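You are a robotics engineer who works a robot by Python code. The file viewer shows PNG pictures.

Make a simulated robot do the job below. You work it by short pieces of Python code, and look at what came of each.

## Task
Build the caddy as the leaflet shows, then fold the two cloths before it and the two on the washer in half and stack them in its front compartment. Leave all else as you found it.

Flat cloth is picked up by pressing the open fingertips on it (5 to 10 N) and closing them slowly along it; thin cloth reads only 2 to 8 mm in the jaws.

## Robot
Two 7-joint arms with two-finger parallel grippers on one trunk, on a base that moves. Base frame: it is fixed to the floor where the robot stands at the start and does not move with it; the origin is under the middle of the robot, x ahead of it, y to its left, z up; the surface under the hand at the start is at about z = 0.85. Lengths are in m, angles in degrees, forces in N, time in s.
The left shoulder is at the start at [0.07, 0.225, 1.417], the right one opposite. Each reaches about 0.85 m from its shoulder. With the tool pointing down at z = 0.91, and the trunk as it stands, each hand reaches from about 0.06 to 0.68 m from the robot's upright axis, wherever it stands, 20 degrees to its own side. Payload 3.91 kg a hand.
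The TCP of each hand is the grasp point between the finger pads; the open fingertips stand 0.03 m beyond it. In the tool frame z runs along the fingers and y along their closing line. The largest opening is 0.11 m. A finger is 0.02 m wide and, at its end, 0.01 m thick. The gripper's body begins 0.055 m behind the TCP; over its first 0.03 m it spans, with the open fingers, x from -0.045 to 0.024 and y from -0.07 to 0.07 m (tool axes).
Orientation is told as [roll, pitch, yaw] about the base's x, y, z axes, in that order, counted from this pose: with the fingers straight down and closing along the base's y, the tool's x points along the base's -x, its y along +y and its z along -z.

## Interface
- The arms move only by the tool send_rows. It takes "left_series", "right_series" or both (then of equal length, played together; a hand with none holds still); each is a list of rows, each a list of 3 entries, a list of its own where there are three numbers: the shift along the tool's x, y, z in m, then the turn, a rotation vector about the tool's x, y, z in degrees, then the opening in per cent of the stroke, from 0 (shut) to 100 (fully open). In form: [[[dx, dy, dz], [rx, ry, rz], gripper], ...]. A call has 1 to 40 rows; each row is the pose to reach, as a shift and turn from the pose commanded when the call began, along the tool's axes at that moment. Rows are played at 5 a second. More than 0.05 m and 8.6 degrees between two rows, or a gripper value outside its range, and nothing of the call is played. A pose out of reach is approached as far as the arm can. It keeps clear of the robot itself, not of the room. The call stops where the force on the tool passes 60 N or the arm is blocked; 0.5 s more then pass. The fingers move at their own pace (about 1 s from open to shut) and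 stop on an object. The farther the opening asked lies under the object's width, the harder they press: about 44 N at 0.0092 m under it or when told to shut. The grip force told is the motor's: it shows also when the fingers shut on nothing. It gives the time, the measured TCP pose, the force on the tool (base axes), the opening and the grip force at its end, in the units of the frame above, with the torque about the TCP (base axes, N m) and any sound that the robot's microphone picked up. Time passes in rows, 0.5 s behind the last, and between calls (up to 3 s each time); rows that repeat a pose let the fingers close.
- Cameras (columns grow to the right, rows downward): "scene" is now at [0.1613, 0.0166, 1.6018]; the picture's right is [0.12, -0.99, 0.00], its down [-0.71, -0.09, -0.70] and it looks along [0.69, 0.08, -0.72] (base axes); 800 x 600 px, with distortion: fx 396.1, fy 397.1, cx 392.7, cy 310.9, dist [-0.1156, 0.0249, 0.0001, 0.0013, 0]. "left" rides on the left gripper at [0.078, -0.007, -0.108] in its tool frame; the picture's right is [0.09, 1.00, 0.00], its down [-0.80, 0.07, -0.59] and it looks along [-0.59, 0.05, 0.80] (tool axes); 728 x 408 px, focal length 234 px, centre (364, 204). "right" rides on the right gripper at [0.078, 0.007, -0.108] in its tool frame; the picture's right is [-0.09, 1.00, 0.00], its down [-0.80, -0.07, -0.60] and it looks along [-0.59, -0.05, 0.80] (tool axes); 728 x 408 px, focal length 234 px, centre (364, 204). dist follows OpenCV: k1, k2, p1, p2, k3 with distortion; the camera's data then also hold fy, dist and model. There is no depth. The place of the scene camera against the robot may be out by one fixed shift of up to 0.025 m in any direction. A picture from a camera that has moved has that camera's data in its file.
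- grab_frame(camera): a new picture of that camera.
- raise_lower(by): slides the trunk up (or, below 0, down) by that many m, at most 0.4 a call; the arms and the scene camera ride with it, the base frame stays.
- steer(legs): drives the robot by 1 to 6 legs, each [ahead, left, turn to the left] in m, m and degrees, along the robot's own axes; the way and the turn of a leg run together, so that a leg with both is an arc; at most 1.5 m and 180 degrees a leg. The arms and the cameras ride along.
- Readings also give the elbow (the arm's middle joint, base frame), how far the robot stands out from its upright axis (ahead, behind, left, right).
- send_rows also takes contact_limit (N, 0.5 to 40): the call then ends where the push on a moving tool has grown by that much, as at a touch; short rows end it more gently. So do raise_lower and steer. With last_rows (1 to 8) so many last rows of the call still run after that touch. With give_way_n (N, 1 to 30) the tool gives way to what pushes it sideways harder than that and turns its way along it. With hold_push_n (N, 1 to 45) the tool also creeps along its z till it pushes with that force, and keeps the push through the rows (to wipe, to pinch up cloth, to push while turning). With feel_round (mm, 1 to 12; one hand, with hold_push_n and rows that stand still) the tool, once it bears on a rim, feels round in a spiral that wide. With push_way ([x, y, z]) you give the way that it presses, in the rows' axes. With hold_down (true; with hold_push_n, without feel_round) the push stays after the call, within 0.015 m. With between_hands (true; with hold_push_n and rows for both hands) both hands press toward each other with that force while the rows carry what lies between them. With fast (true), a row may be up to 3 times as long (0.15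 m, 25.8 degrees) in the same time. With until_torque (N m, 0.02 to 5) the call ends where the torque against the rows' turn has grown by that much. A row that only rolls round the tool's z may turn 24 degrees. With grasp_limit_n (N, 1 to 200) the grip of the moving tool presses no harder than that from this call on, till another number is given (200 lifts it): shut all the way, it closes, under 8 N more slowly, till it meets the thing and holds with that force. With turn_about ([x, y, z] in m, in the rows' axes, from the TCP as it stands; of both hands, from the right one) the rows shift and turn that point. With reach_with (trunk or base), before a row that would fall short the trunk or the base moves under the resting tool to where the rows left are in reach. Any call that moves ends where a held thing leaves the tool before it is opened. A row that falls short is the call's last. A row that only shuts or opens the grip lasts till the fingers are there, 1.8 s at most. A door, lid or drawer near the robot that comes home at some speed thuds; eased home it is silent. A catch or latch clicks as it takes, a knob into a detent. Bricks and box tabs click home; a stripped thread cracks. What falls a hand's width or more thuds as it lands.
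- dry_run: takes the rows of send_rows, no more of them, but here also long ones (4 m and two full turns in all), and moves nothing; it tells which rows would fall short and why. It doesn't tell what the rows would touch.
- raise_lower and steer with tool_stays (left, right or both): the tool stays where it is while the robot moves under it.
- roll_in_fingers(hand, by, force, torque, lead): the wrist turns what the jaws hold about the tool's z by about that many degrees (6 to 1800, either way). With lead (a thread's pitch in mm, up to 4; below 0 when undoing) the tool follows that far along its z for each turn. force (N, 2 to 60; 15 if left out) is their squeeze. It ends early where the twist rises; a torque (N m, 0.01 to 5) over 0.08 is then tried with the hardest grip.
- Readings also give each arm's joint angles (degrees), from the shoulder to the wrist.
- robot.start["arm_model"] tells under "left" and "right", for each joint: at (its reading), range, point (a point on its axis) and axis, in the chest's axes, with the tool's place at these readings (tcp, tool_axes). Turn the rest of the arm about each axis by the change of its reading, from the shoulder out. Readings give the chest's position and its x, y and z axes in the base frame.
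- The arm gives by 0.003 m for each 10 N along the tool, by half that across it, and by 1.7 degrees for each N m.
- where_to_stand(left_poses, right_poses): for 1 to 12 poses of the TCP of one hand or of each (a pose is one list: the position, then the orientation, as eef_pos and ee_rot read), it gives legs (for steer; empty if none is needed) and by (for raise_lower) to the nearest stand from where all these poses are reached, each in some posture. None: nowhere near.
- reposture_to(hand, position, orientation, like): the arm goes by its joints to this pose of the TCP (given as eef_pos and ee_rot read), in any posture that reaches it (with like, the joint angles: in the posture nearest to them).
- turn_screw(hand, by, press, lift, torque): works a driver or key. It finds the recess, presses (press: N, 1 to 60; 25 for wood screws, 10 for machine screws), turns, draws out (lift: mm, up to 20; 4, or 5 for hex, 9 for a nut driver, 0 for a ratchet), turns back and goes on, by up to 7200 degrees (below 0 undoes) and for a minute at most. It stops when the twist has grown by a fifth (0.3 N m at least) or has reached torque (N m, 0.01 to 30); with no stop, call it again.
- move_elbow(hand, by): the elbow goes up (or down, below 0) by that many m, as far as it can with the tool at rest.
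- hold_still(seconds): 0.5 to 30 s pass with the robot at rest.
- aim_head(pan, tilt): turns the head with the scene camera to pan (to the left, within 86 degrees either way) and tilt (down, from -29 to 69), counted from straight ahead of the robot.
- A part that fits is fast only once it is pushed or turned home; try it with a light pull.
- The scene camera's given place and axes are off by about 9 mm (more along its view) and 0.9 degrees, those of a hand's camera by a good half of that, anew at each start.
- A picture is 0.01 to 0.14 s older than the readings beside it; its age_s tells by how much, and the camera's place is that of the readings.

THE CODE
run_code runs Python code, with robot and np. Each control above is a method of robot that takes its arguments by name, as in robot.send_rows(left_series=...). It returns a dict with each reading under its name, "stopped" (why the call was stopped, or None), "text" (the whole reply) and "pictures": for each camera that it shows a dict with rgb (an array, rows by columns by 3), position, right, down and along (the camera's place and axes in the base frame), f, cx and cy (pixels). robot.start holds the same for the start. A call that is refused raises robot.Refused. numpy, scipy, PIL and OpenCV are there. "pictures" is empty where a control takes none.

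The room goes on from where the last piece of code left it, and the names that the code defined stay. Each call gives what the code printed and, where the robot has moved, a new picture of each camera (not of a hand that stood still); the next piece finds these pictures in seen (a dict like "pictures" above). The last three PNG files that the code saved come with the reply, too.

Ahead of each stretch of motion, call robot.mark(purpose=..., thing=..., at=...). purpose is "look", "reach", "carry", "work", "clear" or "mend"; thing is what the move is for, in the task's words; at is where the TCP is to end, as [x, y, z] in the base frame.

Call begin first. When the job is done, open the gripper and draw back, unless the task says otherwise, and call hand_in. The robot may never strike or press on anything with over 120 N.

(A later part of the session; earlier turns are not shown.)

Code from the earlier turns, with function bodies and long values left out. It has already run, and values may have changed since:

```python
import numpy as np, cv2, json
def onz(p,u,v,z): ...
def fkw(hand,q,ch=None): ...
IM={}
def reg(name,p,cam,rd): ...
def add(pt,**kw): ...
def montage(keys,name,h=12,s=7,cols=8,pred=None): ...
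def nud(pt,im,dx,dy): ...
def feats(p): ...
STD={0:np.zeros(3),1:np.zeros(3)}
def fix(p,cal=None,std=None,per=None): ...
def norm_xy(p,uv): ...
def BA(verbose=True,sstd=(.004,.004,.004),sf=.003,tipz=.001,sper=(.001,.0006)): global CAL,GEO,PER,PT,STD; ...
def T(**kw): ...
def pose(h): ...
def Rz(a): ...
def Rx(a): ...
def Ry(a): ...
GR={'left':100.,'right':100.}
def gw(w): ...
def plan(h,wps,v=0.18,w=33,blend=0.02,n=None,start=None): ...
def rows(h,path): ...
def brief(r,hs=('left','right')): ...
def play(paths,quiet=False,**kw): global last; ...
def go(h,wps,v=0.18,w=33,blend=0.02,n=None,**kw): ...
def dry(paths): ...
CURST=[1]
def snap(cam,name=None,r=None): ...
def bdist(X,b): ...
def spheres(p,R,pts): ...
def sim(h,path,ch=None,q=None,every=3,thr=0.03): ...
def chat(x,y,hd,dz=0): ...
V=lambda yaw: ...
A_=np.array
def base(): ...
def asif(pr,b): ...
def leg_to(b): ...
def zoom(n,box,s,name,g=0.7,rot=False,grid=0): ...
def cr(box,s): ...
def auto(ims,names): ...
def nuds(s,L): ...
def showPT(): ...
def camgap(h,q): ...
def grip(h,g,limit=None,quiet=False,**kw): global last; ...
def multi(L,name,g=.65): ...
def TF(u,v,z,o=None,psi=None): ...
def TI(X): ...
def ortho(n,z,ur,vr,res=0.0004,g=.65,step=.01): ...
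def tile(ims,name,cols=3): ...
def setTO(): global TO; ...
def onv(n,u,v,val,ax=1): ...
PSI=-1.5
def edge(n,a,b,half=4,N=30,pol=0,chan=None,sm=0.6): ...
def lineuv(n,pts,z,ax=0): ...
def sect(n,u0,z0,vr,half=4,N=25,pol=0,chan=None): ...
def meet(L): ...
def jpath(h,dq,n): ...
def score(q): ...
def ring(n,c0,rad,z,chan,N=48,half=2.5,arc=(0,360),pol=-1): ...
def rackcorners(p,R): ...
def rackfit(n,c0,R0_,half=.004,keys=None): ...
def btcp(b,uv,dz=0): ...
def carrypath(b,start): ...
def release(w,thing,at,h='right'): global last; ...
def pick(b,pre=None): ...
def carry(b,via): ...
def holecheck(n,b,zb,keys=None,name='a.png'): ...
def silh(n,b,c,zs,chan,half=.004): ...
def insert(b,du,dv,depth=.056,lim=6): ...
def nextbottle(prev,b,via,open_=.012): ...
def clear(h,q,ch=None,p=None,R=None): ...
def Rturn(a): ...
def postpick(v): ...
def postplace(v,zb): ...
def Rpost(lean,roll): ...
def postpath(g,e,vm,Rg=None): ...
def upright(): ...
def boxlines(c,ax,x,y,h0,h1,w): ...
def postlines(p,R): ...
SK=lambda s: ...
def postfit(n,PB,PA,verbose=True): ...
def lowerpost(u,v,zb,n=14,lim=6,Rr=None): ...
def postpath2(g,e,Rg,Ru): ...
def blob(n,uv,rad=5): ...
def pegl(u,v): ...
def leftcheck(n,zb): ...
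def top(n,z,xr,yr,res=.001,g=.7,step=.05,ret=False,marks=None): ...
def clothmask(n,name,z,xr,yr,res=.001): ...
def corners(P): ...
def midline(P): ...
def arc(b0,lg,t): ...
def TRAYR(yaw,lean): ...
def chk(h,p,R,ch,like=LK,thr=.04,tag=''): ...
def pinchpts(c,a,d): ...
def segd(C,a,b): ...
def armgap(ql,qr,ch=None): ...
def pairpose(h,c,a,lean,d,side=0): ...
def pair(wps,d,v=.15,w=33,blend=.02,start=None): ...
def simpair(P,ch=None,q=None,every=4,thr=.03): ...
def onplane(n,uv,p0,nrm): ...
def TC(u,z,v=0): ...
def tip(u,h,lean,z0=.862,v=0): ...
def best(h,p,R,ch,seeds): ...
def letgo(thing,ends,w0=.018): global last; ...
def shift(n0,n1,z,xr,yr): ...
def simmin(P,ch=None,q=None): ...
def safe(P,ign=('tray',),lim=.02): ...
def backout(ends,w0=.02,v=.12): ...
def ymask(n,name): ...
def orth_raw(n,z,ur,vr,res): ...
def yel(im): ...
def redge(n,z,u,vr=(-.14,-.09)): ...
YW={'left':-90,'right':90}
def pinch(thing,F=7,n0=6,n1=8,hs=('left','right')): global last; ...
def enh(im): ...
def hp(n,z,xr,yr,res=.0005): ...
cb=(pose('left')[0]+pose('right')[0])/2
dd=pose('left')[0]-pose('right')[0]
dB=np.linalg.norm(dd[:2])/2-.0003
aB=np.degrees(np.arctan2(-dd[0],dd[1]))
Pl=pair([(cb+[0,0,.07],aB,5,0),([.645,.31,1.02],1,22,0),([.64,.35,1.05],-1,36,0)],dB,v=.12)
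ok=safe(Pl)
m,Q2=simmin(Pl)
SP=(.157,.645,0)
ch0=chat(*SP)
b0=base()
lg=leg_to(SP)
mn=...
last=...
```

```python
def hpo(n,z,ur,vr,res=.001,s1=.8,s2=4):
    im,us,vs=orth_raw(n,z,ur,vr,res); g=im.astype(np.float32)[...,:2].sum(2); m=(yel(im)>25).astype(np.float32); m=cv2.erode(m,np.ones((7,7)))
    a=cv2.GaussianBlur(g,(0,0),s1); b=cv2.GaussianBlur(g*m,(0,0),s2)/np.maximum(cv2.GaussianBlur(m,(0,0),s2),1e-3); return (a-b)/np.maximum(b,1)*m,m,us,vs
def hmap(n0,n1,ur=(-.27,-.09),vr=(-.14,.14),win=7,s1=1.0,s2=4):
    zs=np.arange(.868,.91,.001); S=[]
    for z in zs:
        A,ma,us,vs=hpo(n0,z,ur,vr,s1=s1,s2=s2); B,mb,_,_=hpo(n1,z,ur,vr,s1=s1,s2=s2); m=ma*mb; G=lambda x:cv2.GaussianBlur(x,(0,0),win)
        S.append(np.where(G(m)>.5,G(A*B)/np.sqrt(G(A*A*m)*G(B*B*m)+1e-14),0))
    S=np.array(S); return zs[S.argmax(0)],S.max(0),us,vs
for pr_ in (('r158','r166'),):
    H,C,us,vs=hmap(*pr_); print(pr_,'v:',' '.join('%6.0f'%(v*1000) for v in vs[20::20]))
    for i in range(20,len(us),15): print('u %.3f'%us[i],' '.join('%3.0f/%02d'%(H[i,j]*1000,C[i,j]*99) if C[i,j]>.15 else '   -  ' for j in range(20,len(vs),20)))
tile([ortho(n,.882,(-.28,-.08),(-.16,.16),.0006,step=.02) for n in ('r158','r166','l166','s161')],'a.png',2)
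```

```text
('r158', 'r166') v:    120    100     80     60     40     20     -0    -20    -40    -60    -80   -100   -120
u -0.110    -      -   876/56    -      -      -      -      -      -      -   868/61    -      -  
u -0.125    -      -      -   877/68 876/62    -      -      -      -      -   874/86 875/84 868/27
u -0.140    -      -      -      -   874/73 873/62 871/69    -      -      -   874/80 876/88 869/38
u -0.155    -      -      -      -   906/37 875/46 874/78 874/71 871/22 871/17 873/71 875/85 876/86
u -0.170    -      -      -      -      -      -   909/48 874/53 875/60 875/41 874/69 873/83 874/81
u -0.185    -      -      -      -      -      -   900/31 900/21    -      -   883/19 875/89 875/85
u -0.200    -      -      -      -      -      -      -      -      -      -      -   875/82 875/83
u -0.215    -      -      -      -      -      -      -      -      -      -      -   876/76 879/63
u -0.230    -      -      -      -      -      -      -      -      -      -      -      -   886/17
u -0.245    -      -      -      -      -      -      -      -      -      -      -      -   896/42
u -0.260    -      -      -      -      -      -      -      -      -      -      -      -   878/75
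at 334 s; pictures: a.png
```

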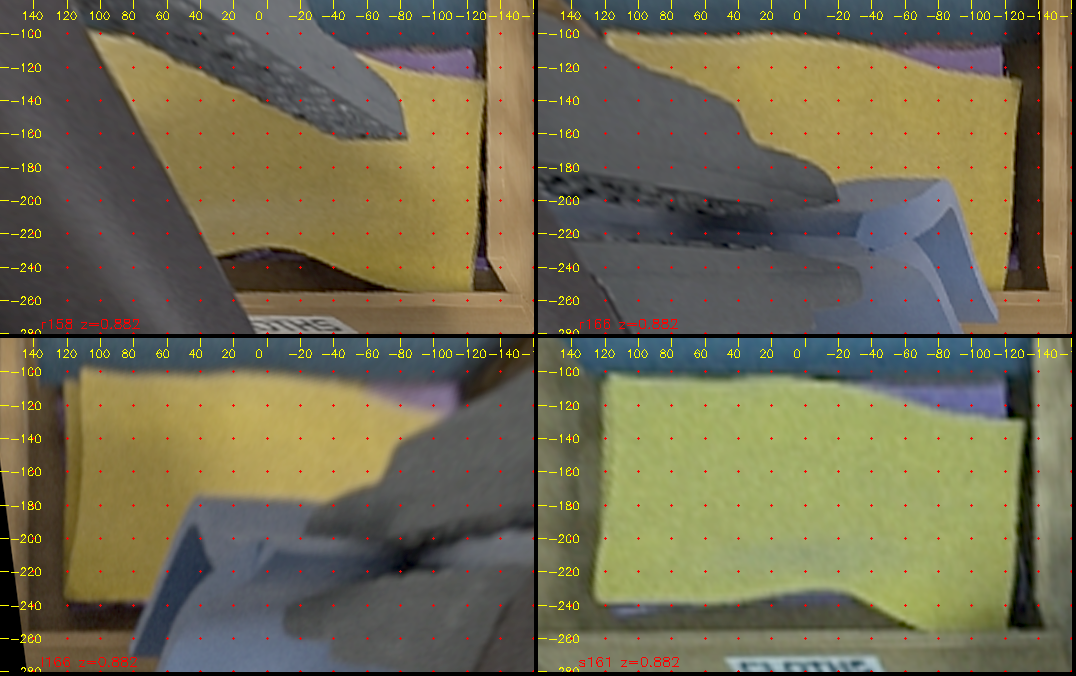

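```python
dB=.0755; vo=-.003
P2=pair([(TC(-.27,1.05,vo),PSI,40,0),(TC(-.165,1.024,vo),PSI,42,0),(TC(-.124,1.02,vo),PSI,42,0)],dB,v=.12,blend=.012)
if safe(P2):
    r=play(P2); snap('scene','s167'); snap('right','r167'); snap('left','l167')
```

```text
{'l:lwall': 0.039, 'l:fuse': 0.042, 'l:handle': 0.042, 'r:handle': 0.044, 'r:cam': 0.046} {'left': [48, 3, -37, 41, -10, -43, -47], 'right': [56, 1, -56, 36, -16, -43, -23]}
every row is in reach
t=337.7 stopped=None
 left: [0.9186, 0.742, 1.0197] [41.9, 0.0, -91.5] F=[0.1, -2.0, 0.8] M=[-0.01, 0.19, 0.13] w=0.005 g=39.1 q=[47.6, 4.3, -38.9, 44.5, -10.8, -44.7, -45.0] el=[0.458, 0.883, 1.224]
 right: [0.9148, 0.5906, 1.0193] [-41.8, 0.2, 88.5] F=[1.5, 1.1, -2.0] M=[-0.24, 0.08, 0.21] w=0.0053 g=31.0 q=[54.8, 3.5, -55.8, 40.1, -16.5, -44.5, -22.4] el=[0.481, 0.421, 1.251]
 left joints allow a turn about the tool's z of: [230.0, -100.0] | right joints allow a turn about the tool's z of: [130.0, -240.0] | stops so far: 2
at 338 s; pictures: scene, right, left
```

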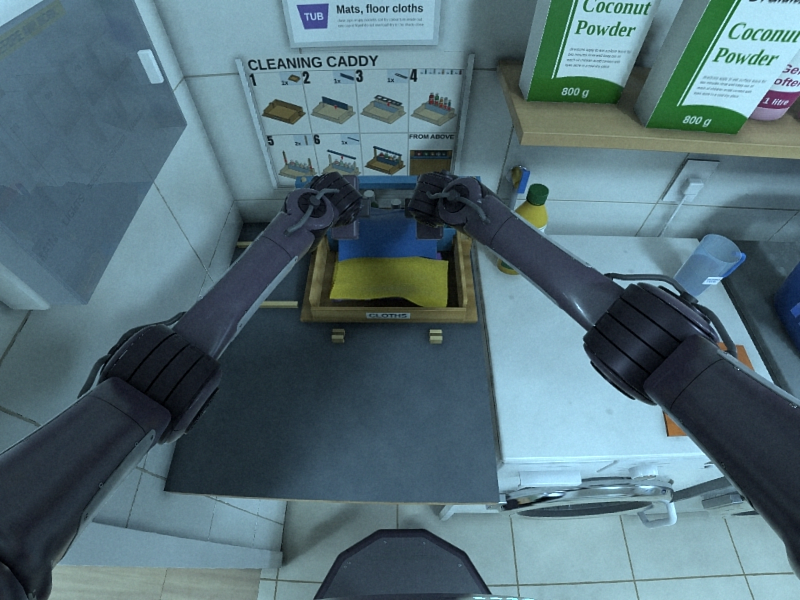

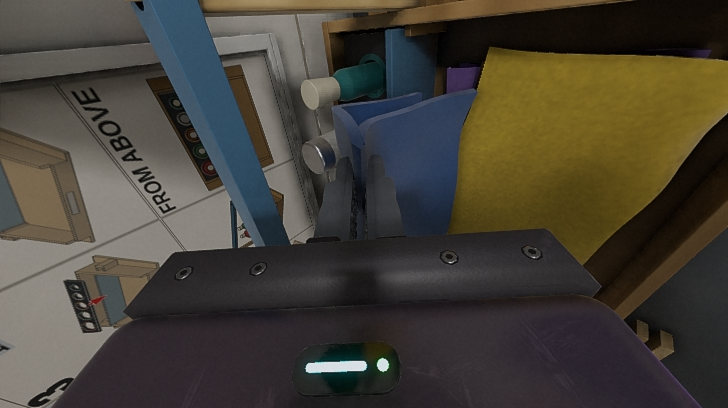

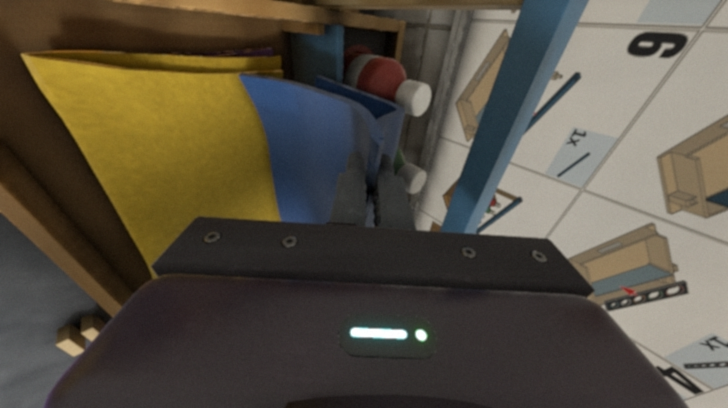

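```python
zoom('s167',(320,215,460,275),8,'a.png',g=.55); zoom('r167',(320,60,500,240),5,'b.png',g=.45); zoom('l167',(220,40,420,230),5,'c.png',g=.5)
for n,uv in (('r167',(476,90)),('l167',(240,75)),('r167',(450,230)),('l167',(280,215)),('r167',(422,94)),('l167',(317,78))):
    print(n,uv,[TI(onz(fix(IM[n]),*uv,z)).round(3).tolist() for z in (.88,.89,.90,.91)])
for uv in ((337,261),(440,259),(390,257)):
    print('s',uv,[TI(onz(fix(IM['s167']),*uv,z)).round(3).tolist() for z in (.88,.89,.90,.91)])
```

```text
r167 (476, 90) [[-0.124, -0.103, 0.88], [-0.127, -0.105, 0.89], [-0.131, -0.107, 0.9], [-0.134, -0.109, 0.91]]
l167 (240, 75) [[-0.135, 0.108, 0.88], [-0.138, 0.109, 0.89], [-0.141, 0.111, 0.9], [-0.144, 0.112, 0.91]]
r167 (450, 230) [[-0.124, 0.05, 0.88], [-0.128, 0.04, 0.89], [-0.131, 0.031, 0.9], [-0.134, 0.022, 0.91]]
l167 (280, 215) [[-0.122, -0.038, 0.88], [-0.126, -0.029, 0.89], [-0.129, -0.021, 0.9], [-0.133, -0.012, 0.91]]
r167 (422, 94) [[-0.076, -0.097, 0.88], [-0.081, -0.099, 0.89], [-0.087, -0.101, 0.9], [-0.093, -0.104, 0.91]]
l167 (317, 78) [[-0.066, 0.103, 0.88], [-0.072, 0.105, 0.89], [-0.078, 0.107, 0.9], [-0.085, 0.109, 0.91]]
s (337, 261) [[-0.131, 0.119, 0.88], [-0.14, 0.117, 0.89], [-0.148, 0.115, 0.9], [-0.157, 0.113, 0.91]]
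s (440, 259) [[-0.123, -0.114, 0.88], [-0.132, -0.113, 0.89], [-0.14, -0.112, 0.9], [-0.149, -0.11, 0.91]]
s (390, 257) [[-0.118, -0.001, 0.88], [-0.127, -0.001, 0.89], [-0.136, -0.001, 0.9], [-0.145, -0.002, 0.91]]
at 338 s; pictures: a.png, b.png, c.png
```

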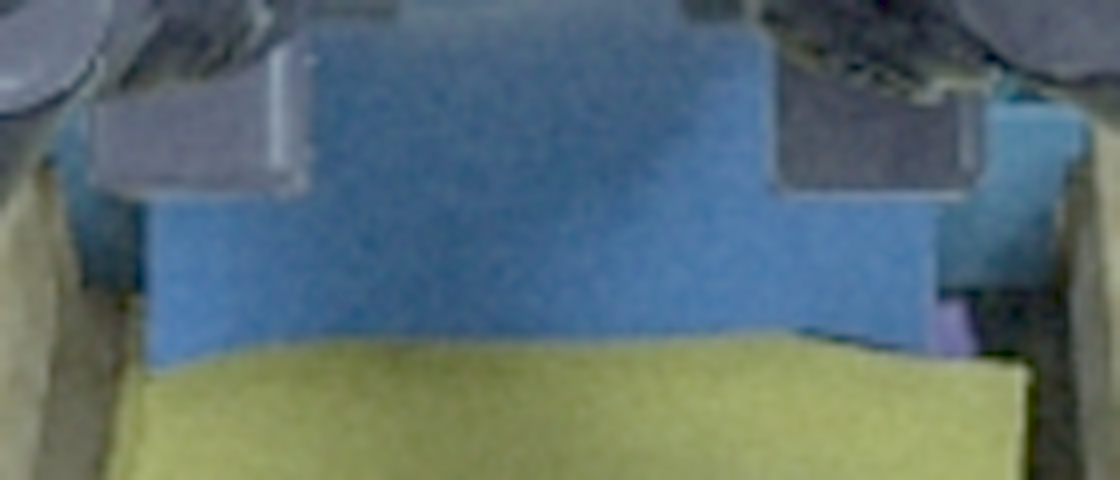

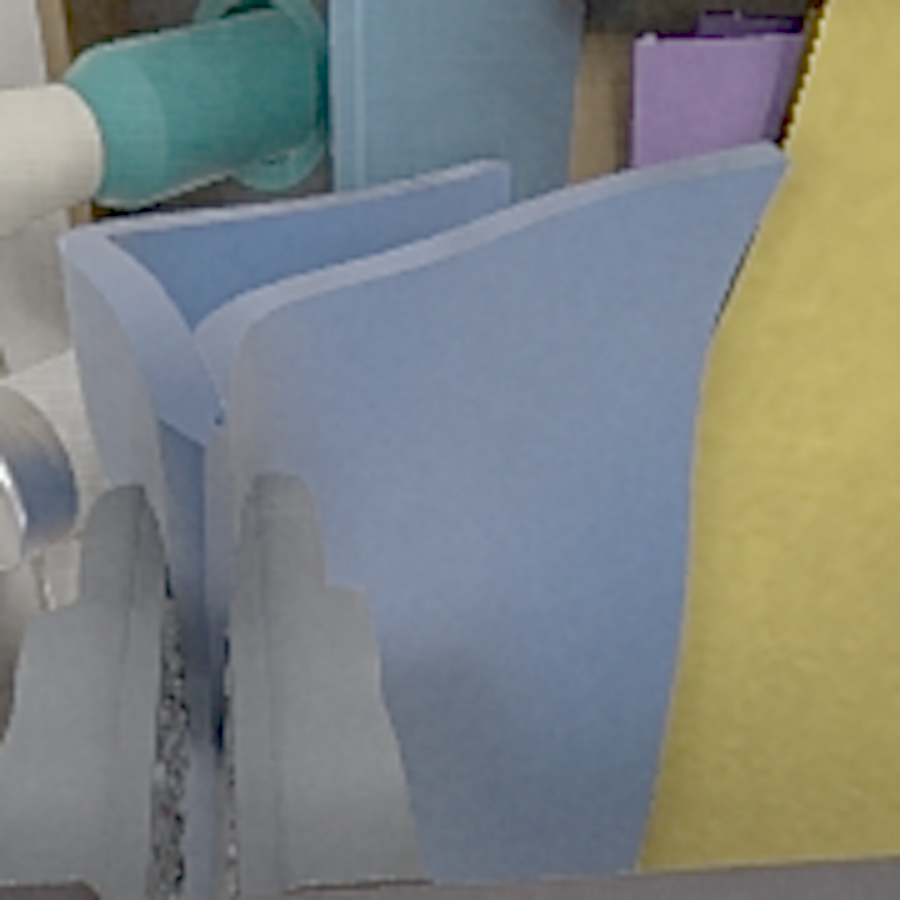

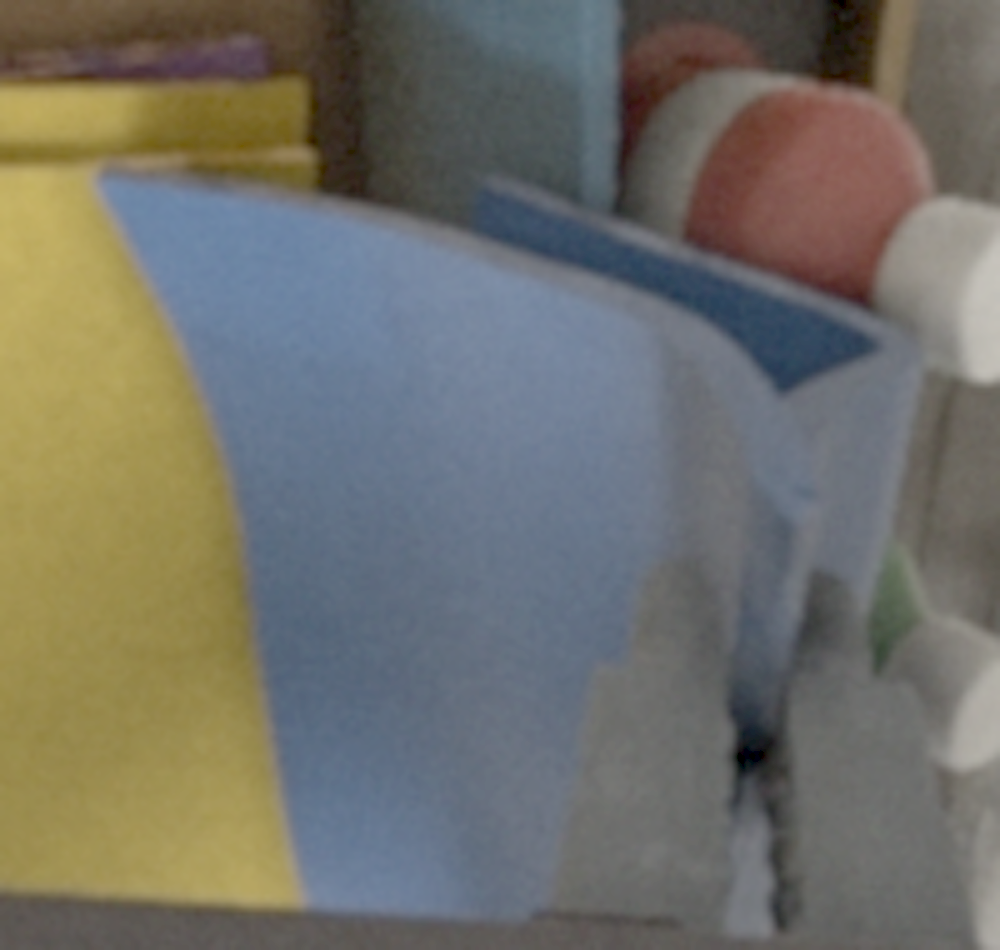

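```python
P3=pair([(tip(-.140,.098,43,z0=.882,v=vo),PSI,43,0),(tip(-.180,.060,47,z0=.882,v=vo),PSI,47,0),(tip(-.209,.026,50,z0=.882,v=vo),PSI,50,0)],dB,v=.07,blend=.008)
if safe(P3):
    r=play(P3); snap('scene','s168'); snap('right','r168'); snap('left','l168')
    zoom('r168',(240,60,440,250),5,'a.png',g=.45); zoom('l168',(300,50,510,240),5,'b.png',g=.5); zoom('s168',(300,220,480,330),6,'c.png',g=.6)
```

```text
{'l:fuse': 0.036, 'l:tray': 0.023, 'l:handle': 0.041, 'r:tray': 0.026, 'r:handle': 0.042} {'left': [28, 15, -52, 64, 10, -37, -44], 'right': [40, 15, -76, 61, 9, -45, -19]}
every row is in reach
t=341.3 stopped=None
 left: [0.809, 0.7432, 0.9271] [49.9, 0.0, -91.4] F=[-0.4, -0.9, 0.8] M=[-0.13, 0.11, 0.23] w=0.005 g=38.7 q=[27.3, 14.7, -52.1, 64.6, 10.9, -37.6, -45.0] el=[0.372, 0.933, 1.16]
 right: [0.8048, 0.5931, 0.9274] [-50.0, 0.0, 88.5] F=[4.0, 0.6, -0.5] M=[-0.08, 0.31, 0.35] w=0.0053 g=31.4 q=[39.9, 15.3, -75.5, 61.7, 9.4, -45.3, -19.5] el=[0.422, 0.362, 1.193]
 left joints allow a turn about the tool's z of: [230.0, -90.0] | right joints allow a turn about the tool's z of: [130.0, -240.0] | stops so far: 2
at 341 s; pictures: scene, right, left, a.png, b.png, c.png
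```

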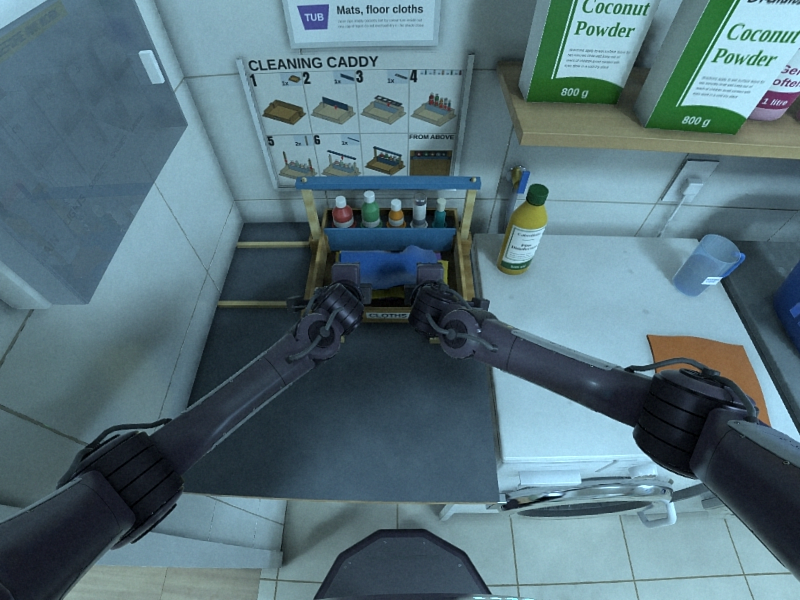

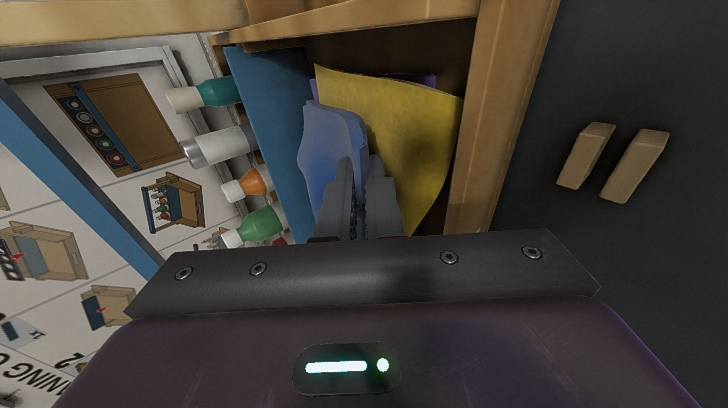

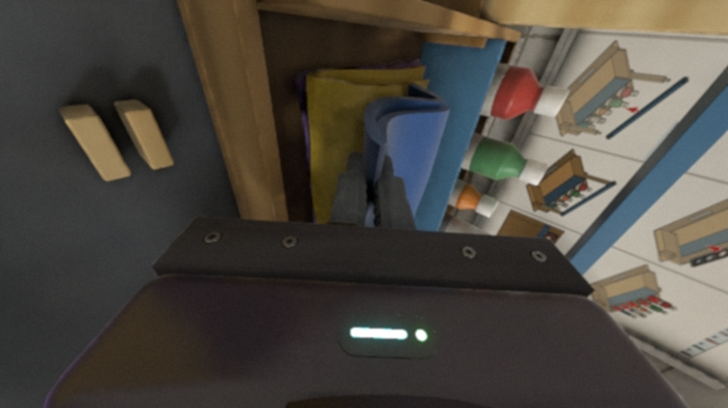

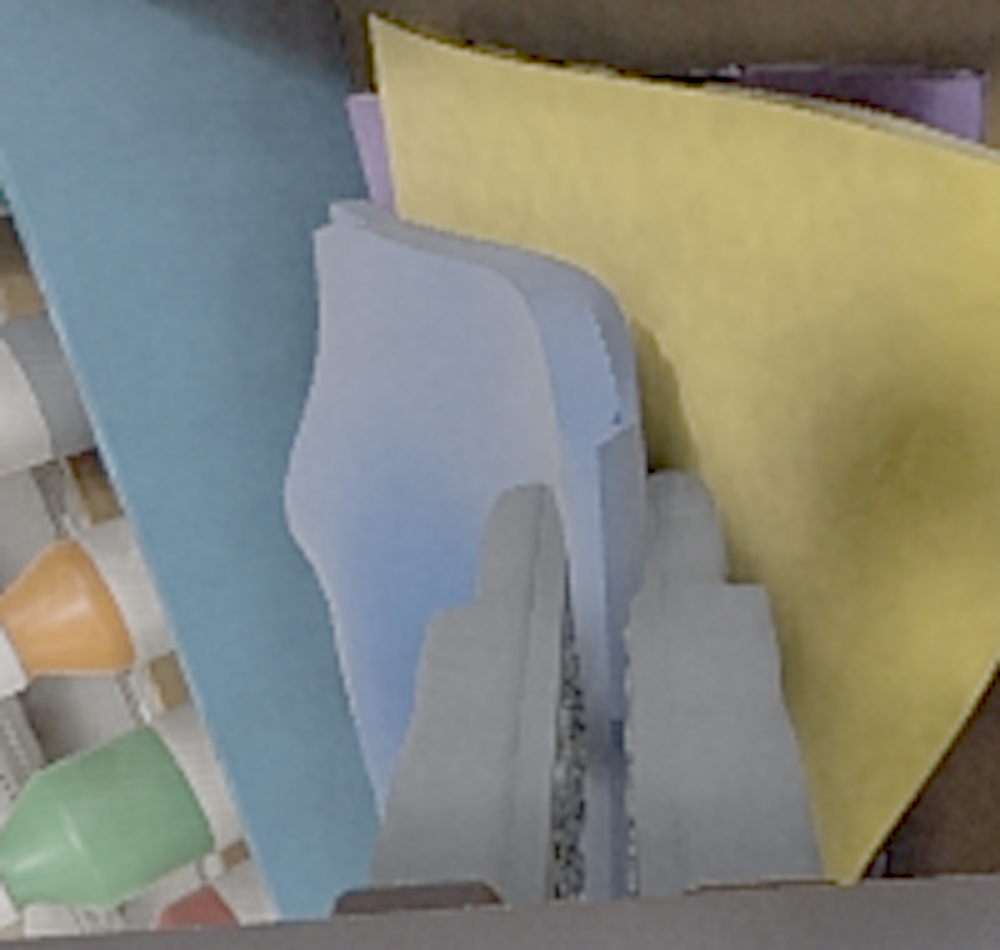

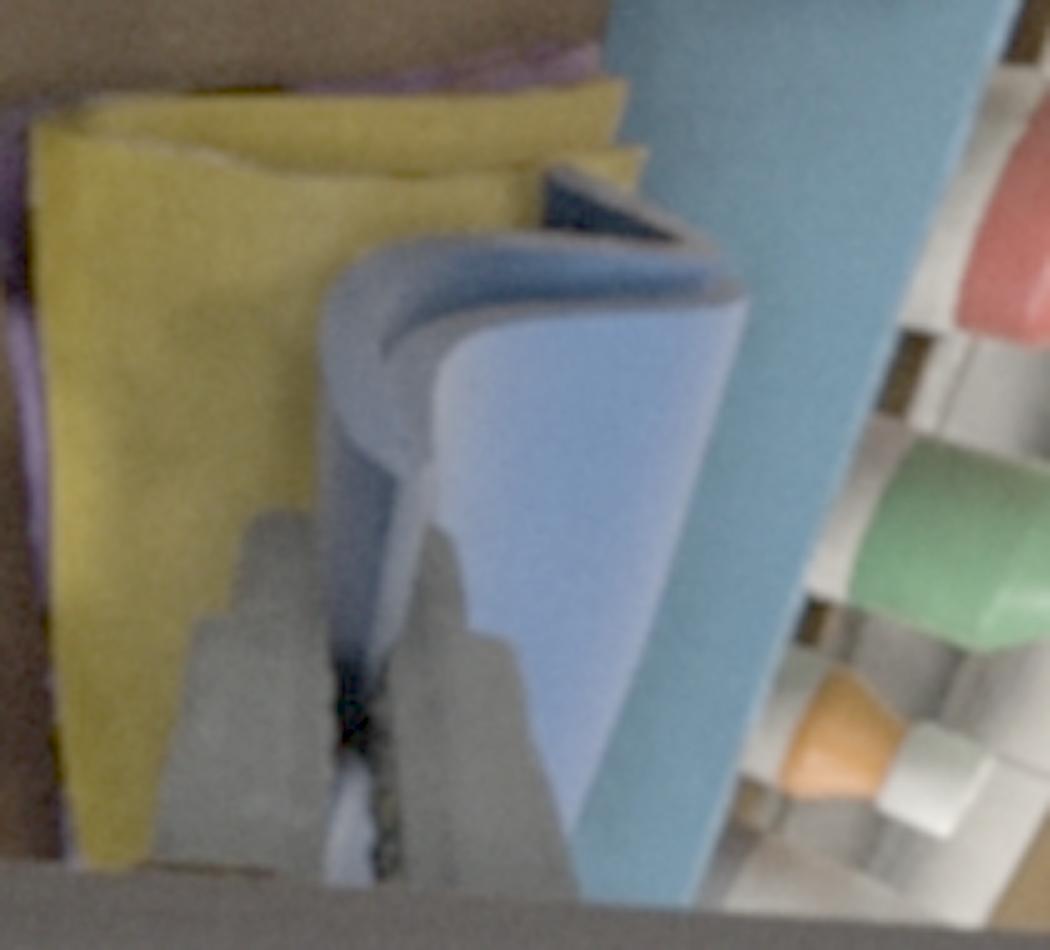

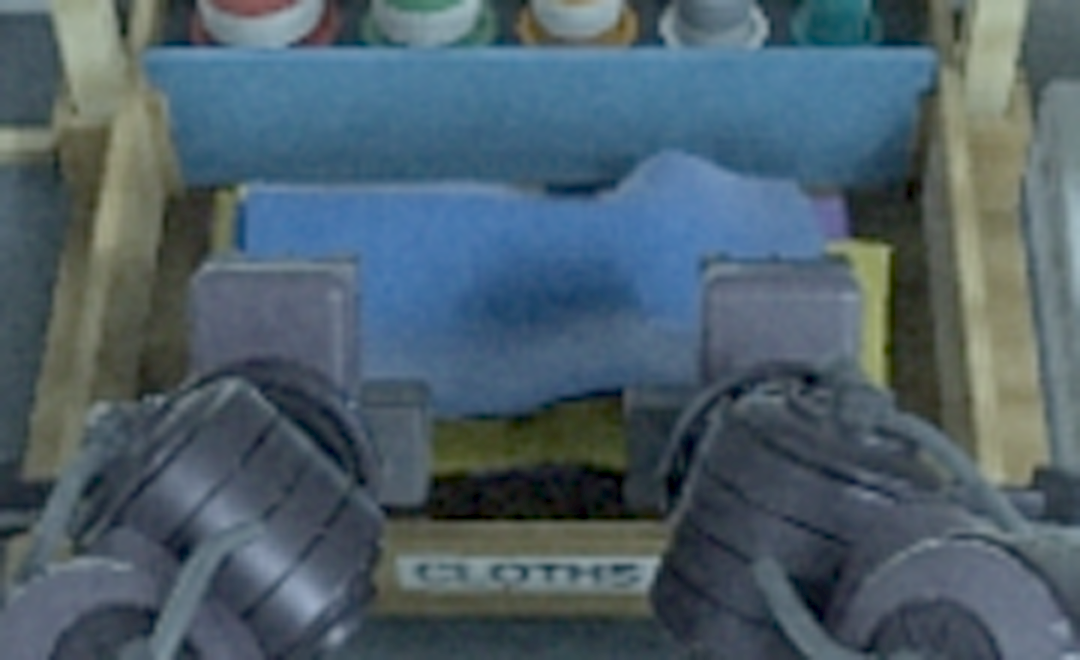

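```python
print('end',[TI(onz(fix(IM['l168']),410,84,z)).round(3) for z in (.883,.89)])
for uv in ((446,103),(449,110),(370,105),(385,140)): print(uv,[TI(onplane('l168',uv,TF(0,v,0),Rz(PSI)@[0,1,0])).round(3) for v in (.10,.106,.112)])
for uv in ((341,251),(380,251),(412,245),(434,251)): print('s',uv,[TI(onz(fix(IM['s168']),*uv,z)).round(3) for z in (.89,.905,.92)])
for uv in ((307,101),(303,107),(297,160)): print('r',uv,[TI(onz(fix(IM['r168']),*uv,z)).round(3) for z in (.885,.895,.905,.915)])
```

```text
end [array([-0.131,  0.109,  0.883]), array([-0.143,  0.111,  0.89 ])]
(446, 103) [array([-0.122,  0.1  ,  0.914]), array([-0.152,  0.106,  0.925]), array([-0.182,  0.112,  0.937])]
(449, 110) [array([-0.142,  0.1  ,  0.925]), array([-0.169,  0.106,  0.935]), array([-0.196,  0.112,  0.945])]
(370, 105) [array([-0.184,  0.1  ,  0.885]), array([-0.204,  0.106,  0.9  ]), array([-0.225,  0.112,  0.916])]
(385, 140) [array([-0.23 ,  0.1  ,  0.931]), array([-0.243,  0.106,  0.94 ]), array([-0.257,  0.112,  0.949])]
s (341, 251) [array([-0.109,  0.112,  0.89 ]), array([-0.123,  0.108,  0.905]), array([-0.137,  0.105,  0.92 ])]
s (380, 251) [array([-0.109,  0.022,  0.89 ]), array([-0.123,  0.021,  0.905]), array([-0.136,  0.02 ,  0.92 ])]
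s (412, 245) [array([-0.09 , -0.051,  0.89 ]), array([-0.104, -0.05 ,  0.905]), array([-0.118, -0.05 ,  0.92 ])]
s (434, 251) [array([-0.107, -0.1  ,  0.89 ]), array([-0.121, -0.099,  0.905]), array([-0.135, -0.097,  0.92 ])]
r (307, 101) [array([-0.108, -0.102,  0.885]), array([-0.128, -0.107,  0.895]), array([-0.148, -0.111,  0.905]), array([-0.168, -0.116,  0.915])]
r (303, 107) [array([-0.097, -0.095,  0.885]), array([-0.118, -0.101,  0.895]), array([-0.139, -0.106,  0.905]), array([-0.16 , -0.111,  0.915])]
r (297, 160) [array([-0.046, -0.024,  0.885]), array([-0.072, -0.036,  0.895]), array([-0.098, -0.048,  0.905]), array([-0.124, -0.06 ,  0.915])]
at 341 s; pictures: none, as the robot has not moved
```

```python
P3=pair([(tip(-.243,.036,50,z0=.882,v=vo),PSI,50,0)],dB,v=.05,blend=.005)
if safe(P3):
    robot.mark(purpose="mend",thing="blue cloth",at=[float(x) for x in P3['right'][-1][0]])
    r=play(P3); snap('scene','s169'); snap('right','r169'); snap('left','l169')
    zoom('r169',(240,60,440,250),5,'a.png',g=.45); zoom('l169',(300,50,510,240),5,'b.png',g=.5); zoom('s169',(300,220,480,330),6,'c.png',g=.6)
```

```text
{'l:lwall': 0.045, 'l:tray': 0.039, 'r:tray': 0.041, 'gap': 0.05} {'left': [23, 19, -53, 74, 13, -41, -45], 'right': [38, 19, -77, 71, 12, -50, -20]}
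every row is in reach
t=343.6 stopped=None
 left: [0.7763, 0.7446, 0.9361] [50.1, 0.0, -91.8] F=[0.6, -1.5, 0.4] M=[-0.1, 0.23, 0.11] w=0.005 g=38.2 q=[22.9, 19.4, -53.2, 74.6, 13.6, -41.0, -45.8] el=[0.349, 0.956, 1.155]
 right: [0.7717, 0.5939, 0.937] [-50.0, 0.0, 88.5] F=[3.0, 1.1, -2.5] M=[-0.27, 0.04, 0.39] w=0.0053 g=31.5 q=[37.9, 20.0, -77.5, 71.8, 12.8, -50.4, -20.5] el=[0.41, 0.338, 1.191]
 left joints allow a turn about the tool's z of: [240.0, -100.0] | right joints allow a turn about the tool's z of: [140.0, -250.0] | stops so far: 2
at 344 s; pictures: scene, right, left, a.png, b.png, c.png
```

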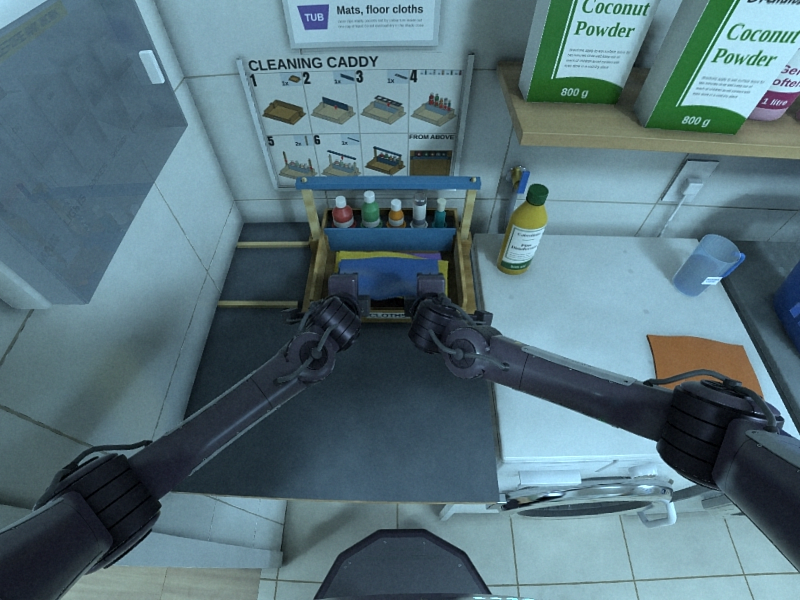

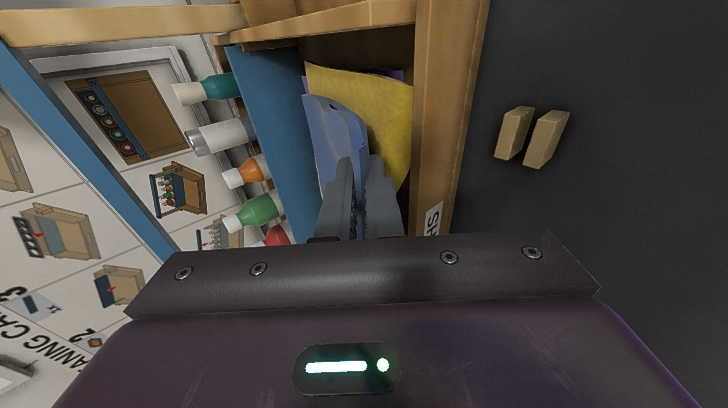

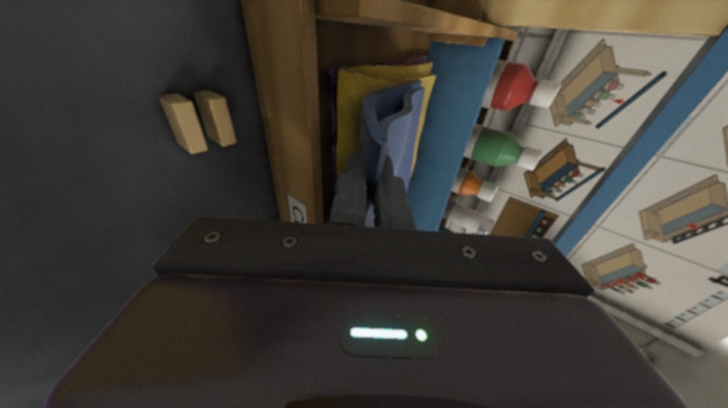

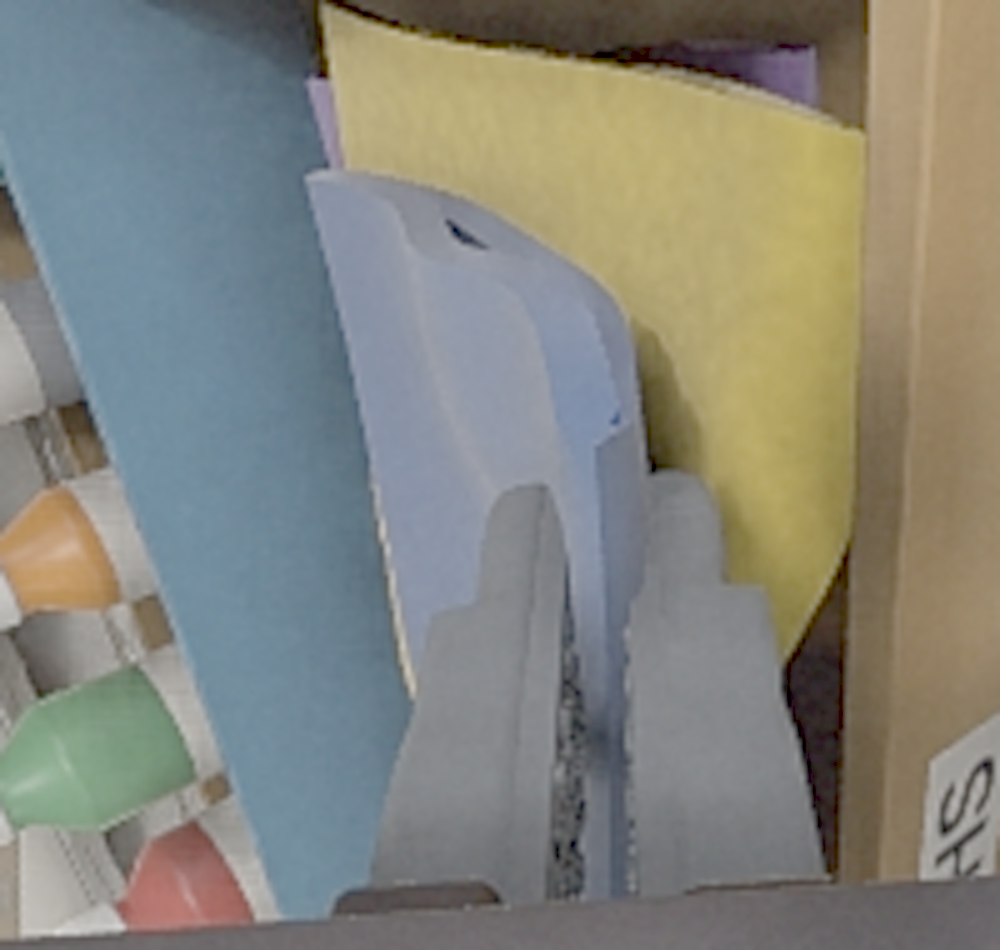

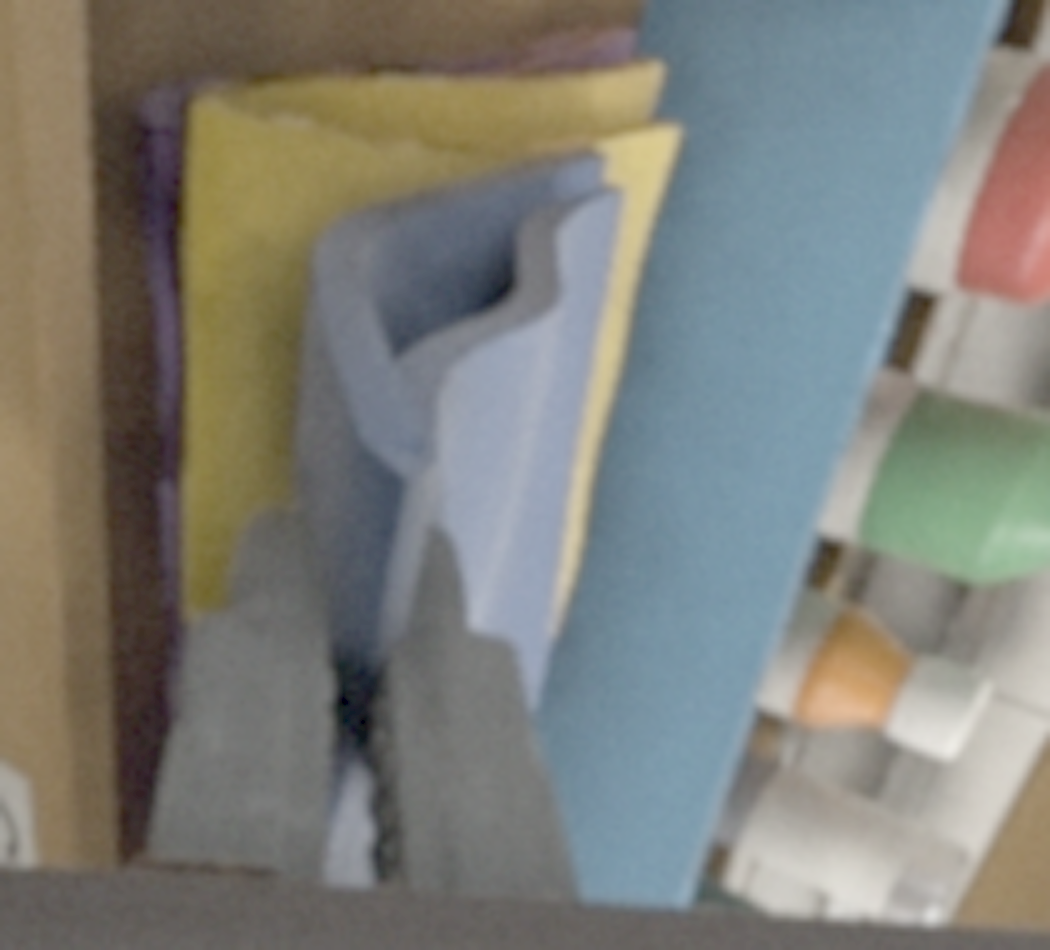

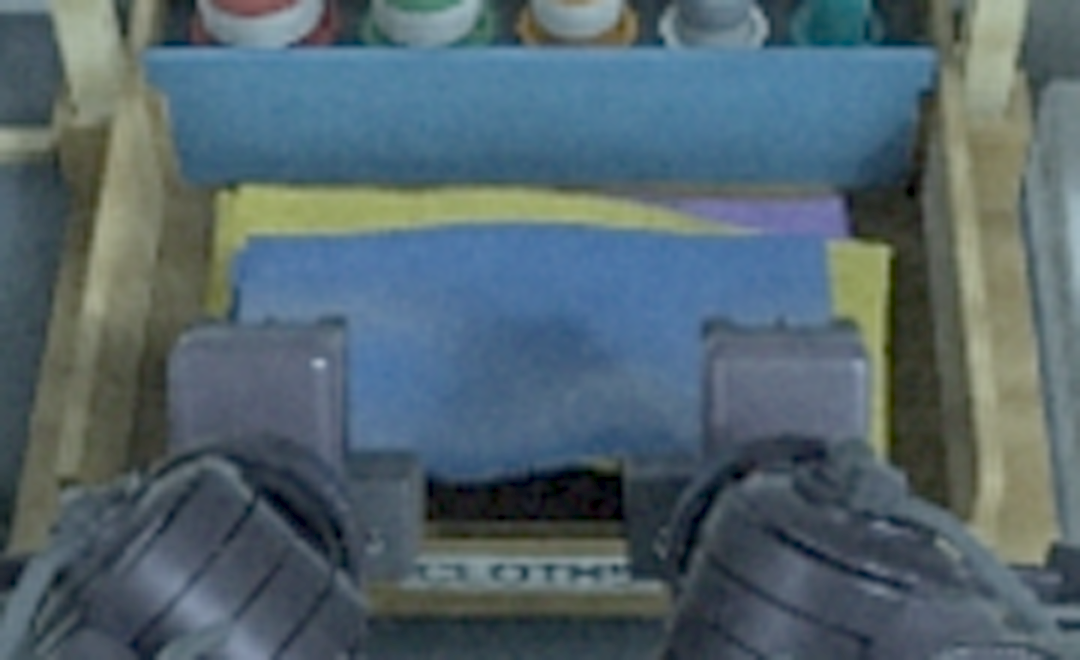

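```python
P3=pair([(tip(-.232,.026,50,z0=.882,v=vo),PSI,50,0),(tip(-.211,.022,50,z0=.882,v=vo),PSI,50,0)],dB,v=.04,blend=.005)
if safe(P3):
    robot.mark(purpose="carry",thing="blue cloth",at=[float(x) for x in P3['right'][-1][0]])
    r=play(P3); snap('scene','s170'); snap('right','r170'); snap('left','l170')
    zoom('r170',(240,60,440,250),5,'a.png',g=.45); zoom('l170',(300,50,510,240),5,'b.png',g=.5); zoom('s170',(300,220,480,330),6,'c.png',g=.6)
```

```text
{'l:lwall': 0.046, 'l:tray': 0.037, 'r:tray': 0.037} {'left': [27, 14, -52, 63, 10, -36, -45], 'right': [40, 14, -76, 59, 9, -44, -19]}
every row is in reach
t=345.8 stopped=None
 left: [0.8071, 0.7436, 0.9239] [50.1, 0.0, -91.3] F=[-0.9, -1.4, 1.2] M=[-0.12, 0.13, 0.26] w=0.005 g=38.4 q=[27.0, 14.7, -52.3, 64.3, 11.3, -37.0, -44.9] el=[0.371, 0.933, 1.159]
 right: [0.8036, 0.5931, 0.9239] [-50.1, 0.0, 88.5] F=[2.0, 0.8, -1.6] M=[-0.39, -0.08, 0.51] w=0.0053 g=31.7 q=[39.6, 15.0, -75.5, 61.1, 9.9, -44.8, -19.7] el=[0.421, 0.363, 1.192]
 left joints allow a turn about the tool's z of: [230.0, -90.0] | right joints allow a turn about the tool's z of: [130.0, -240.0] | stops so far: 2
at 346 s; pictures: scene, right, left, a.png, b.png, c.png
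```

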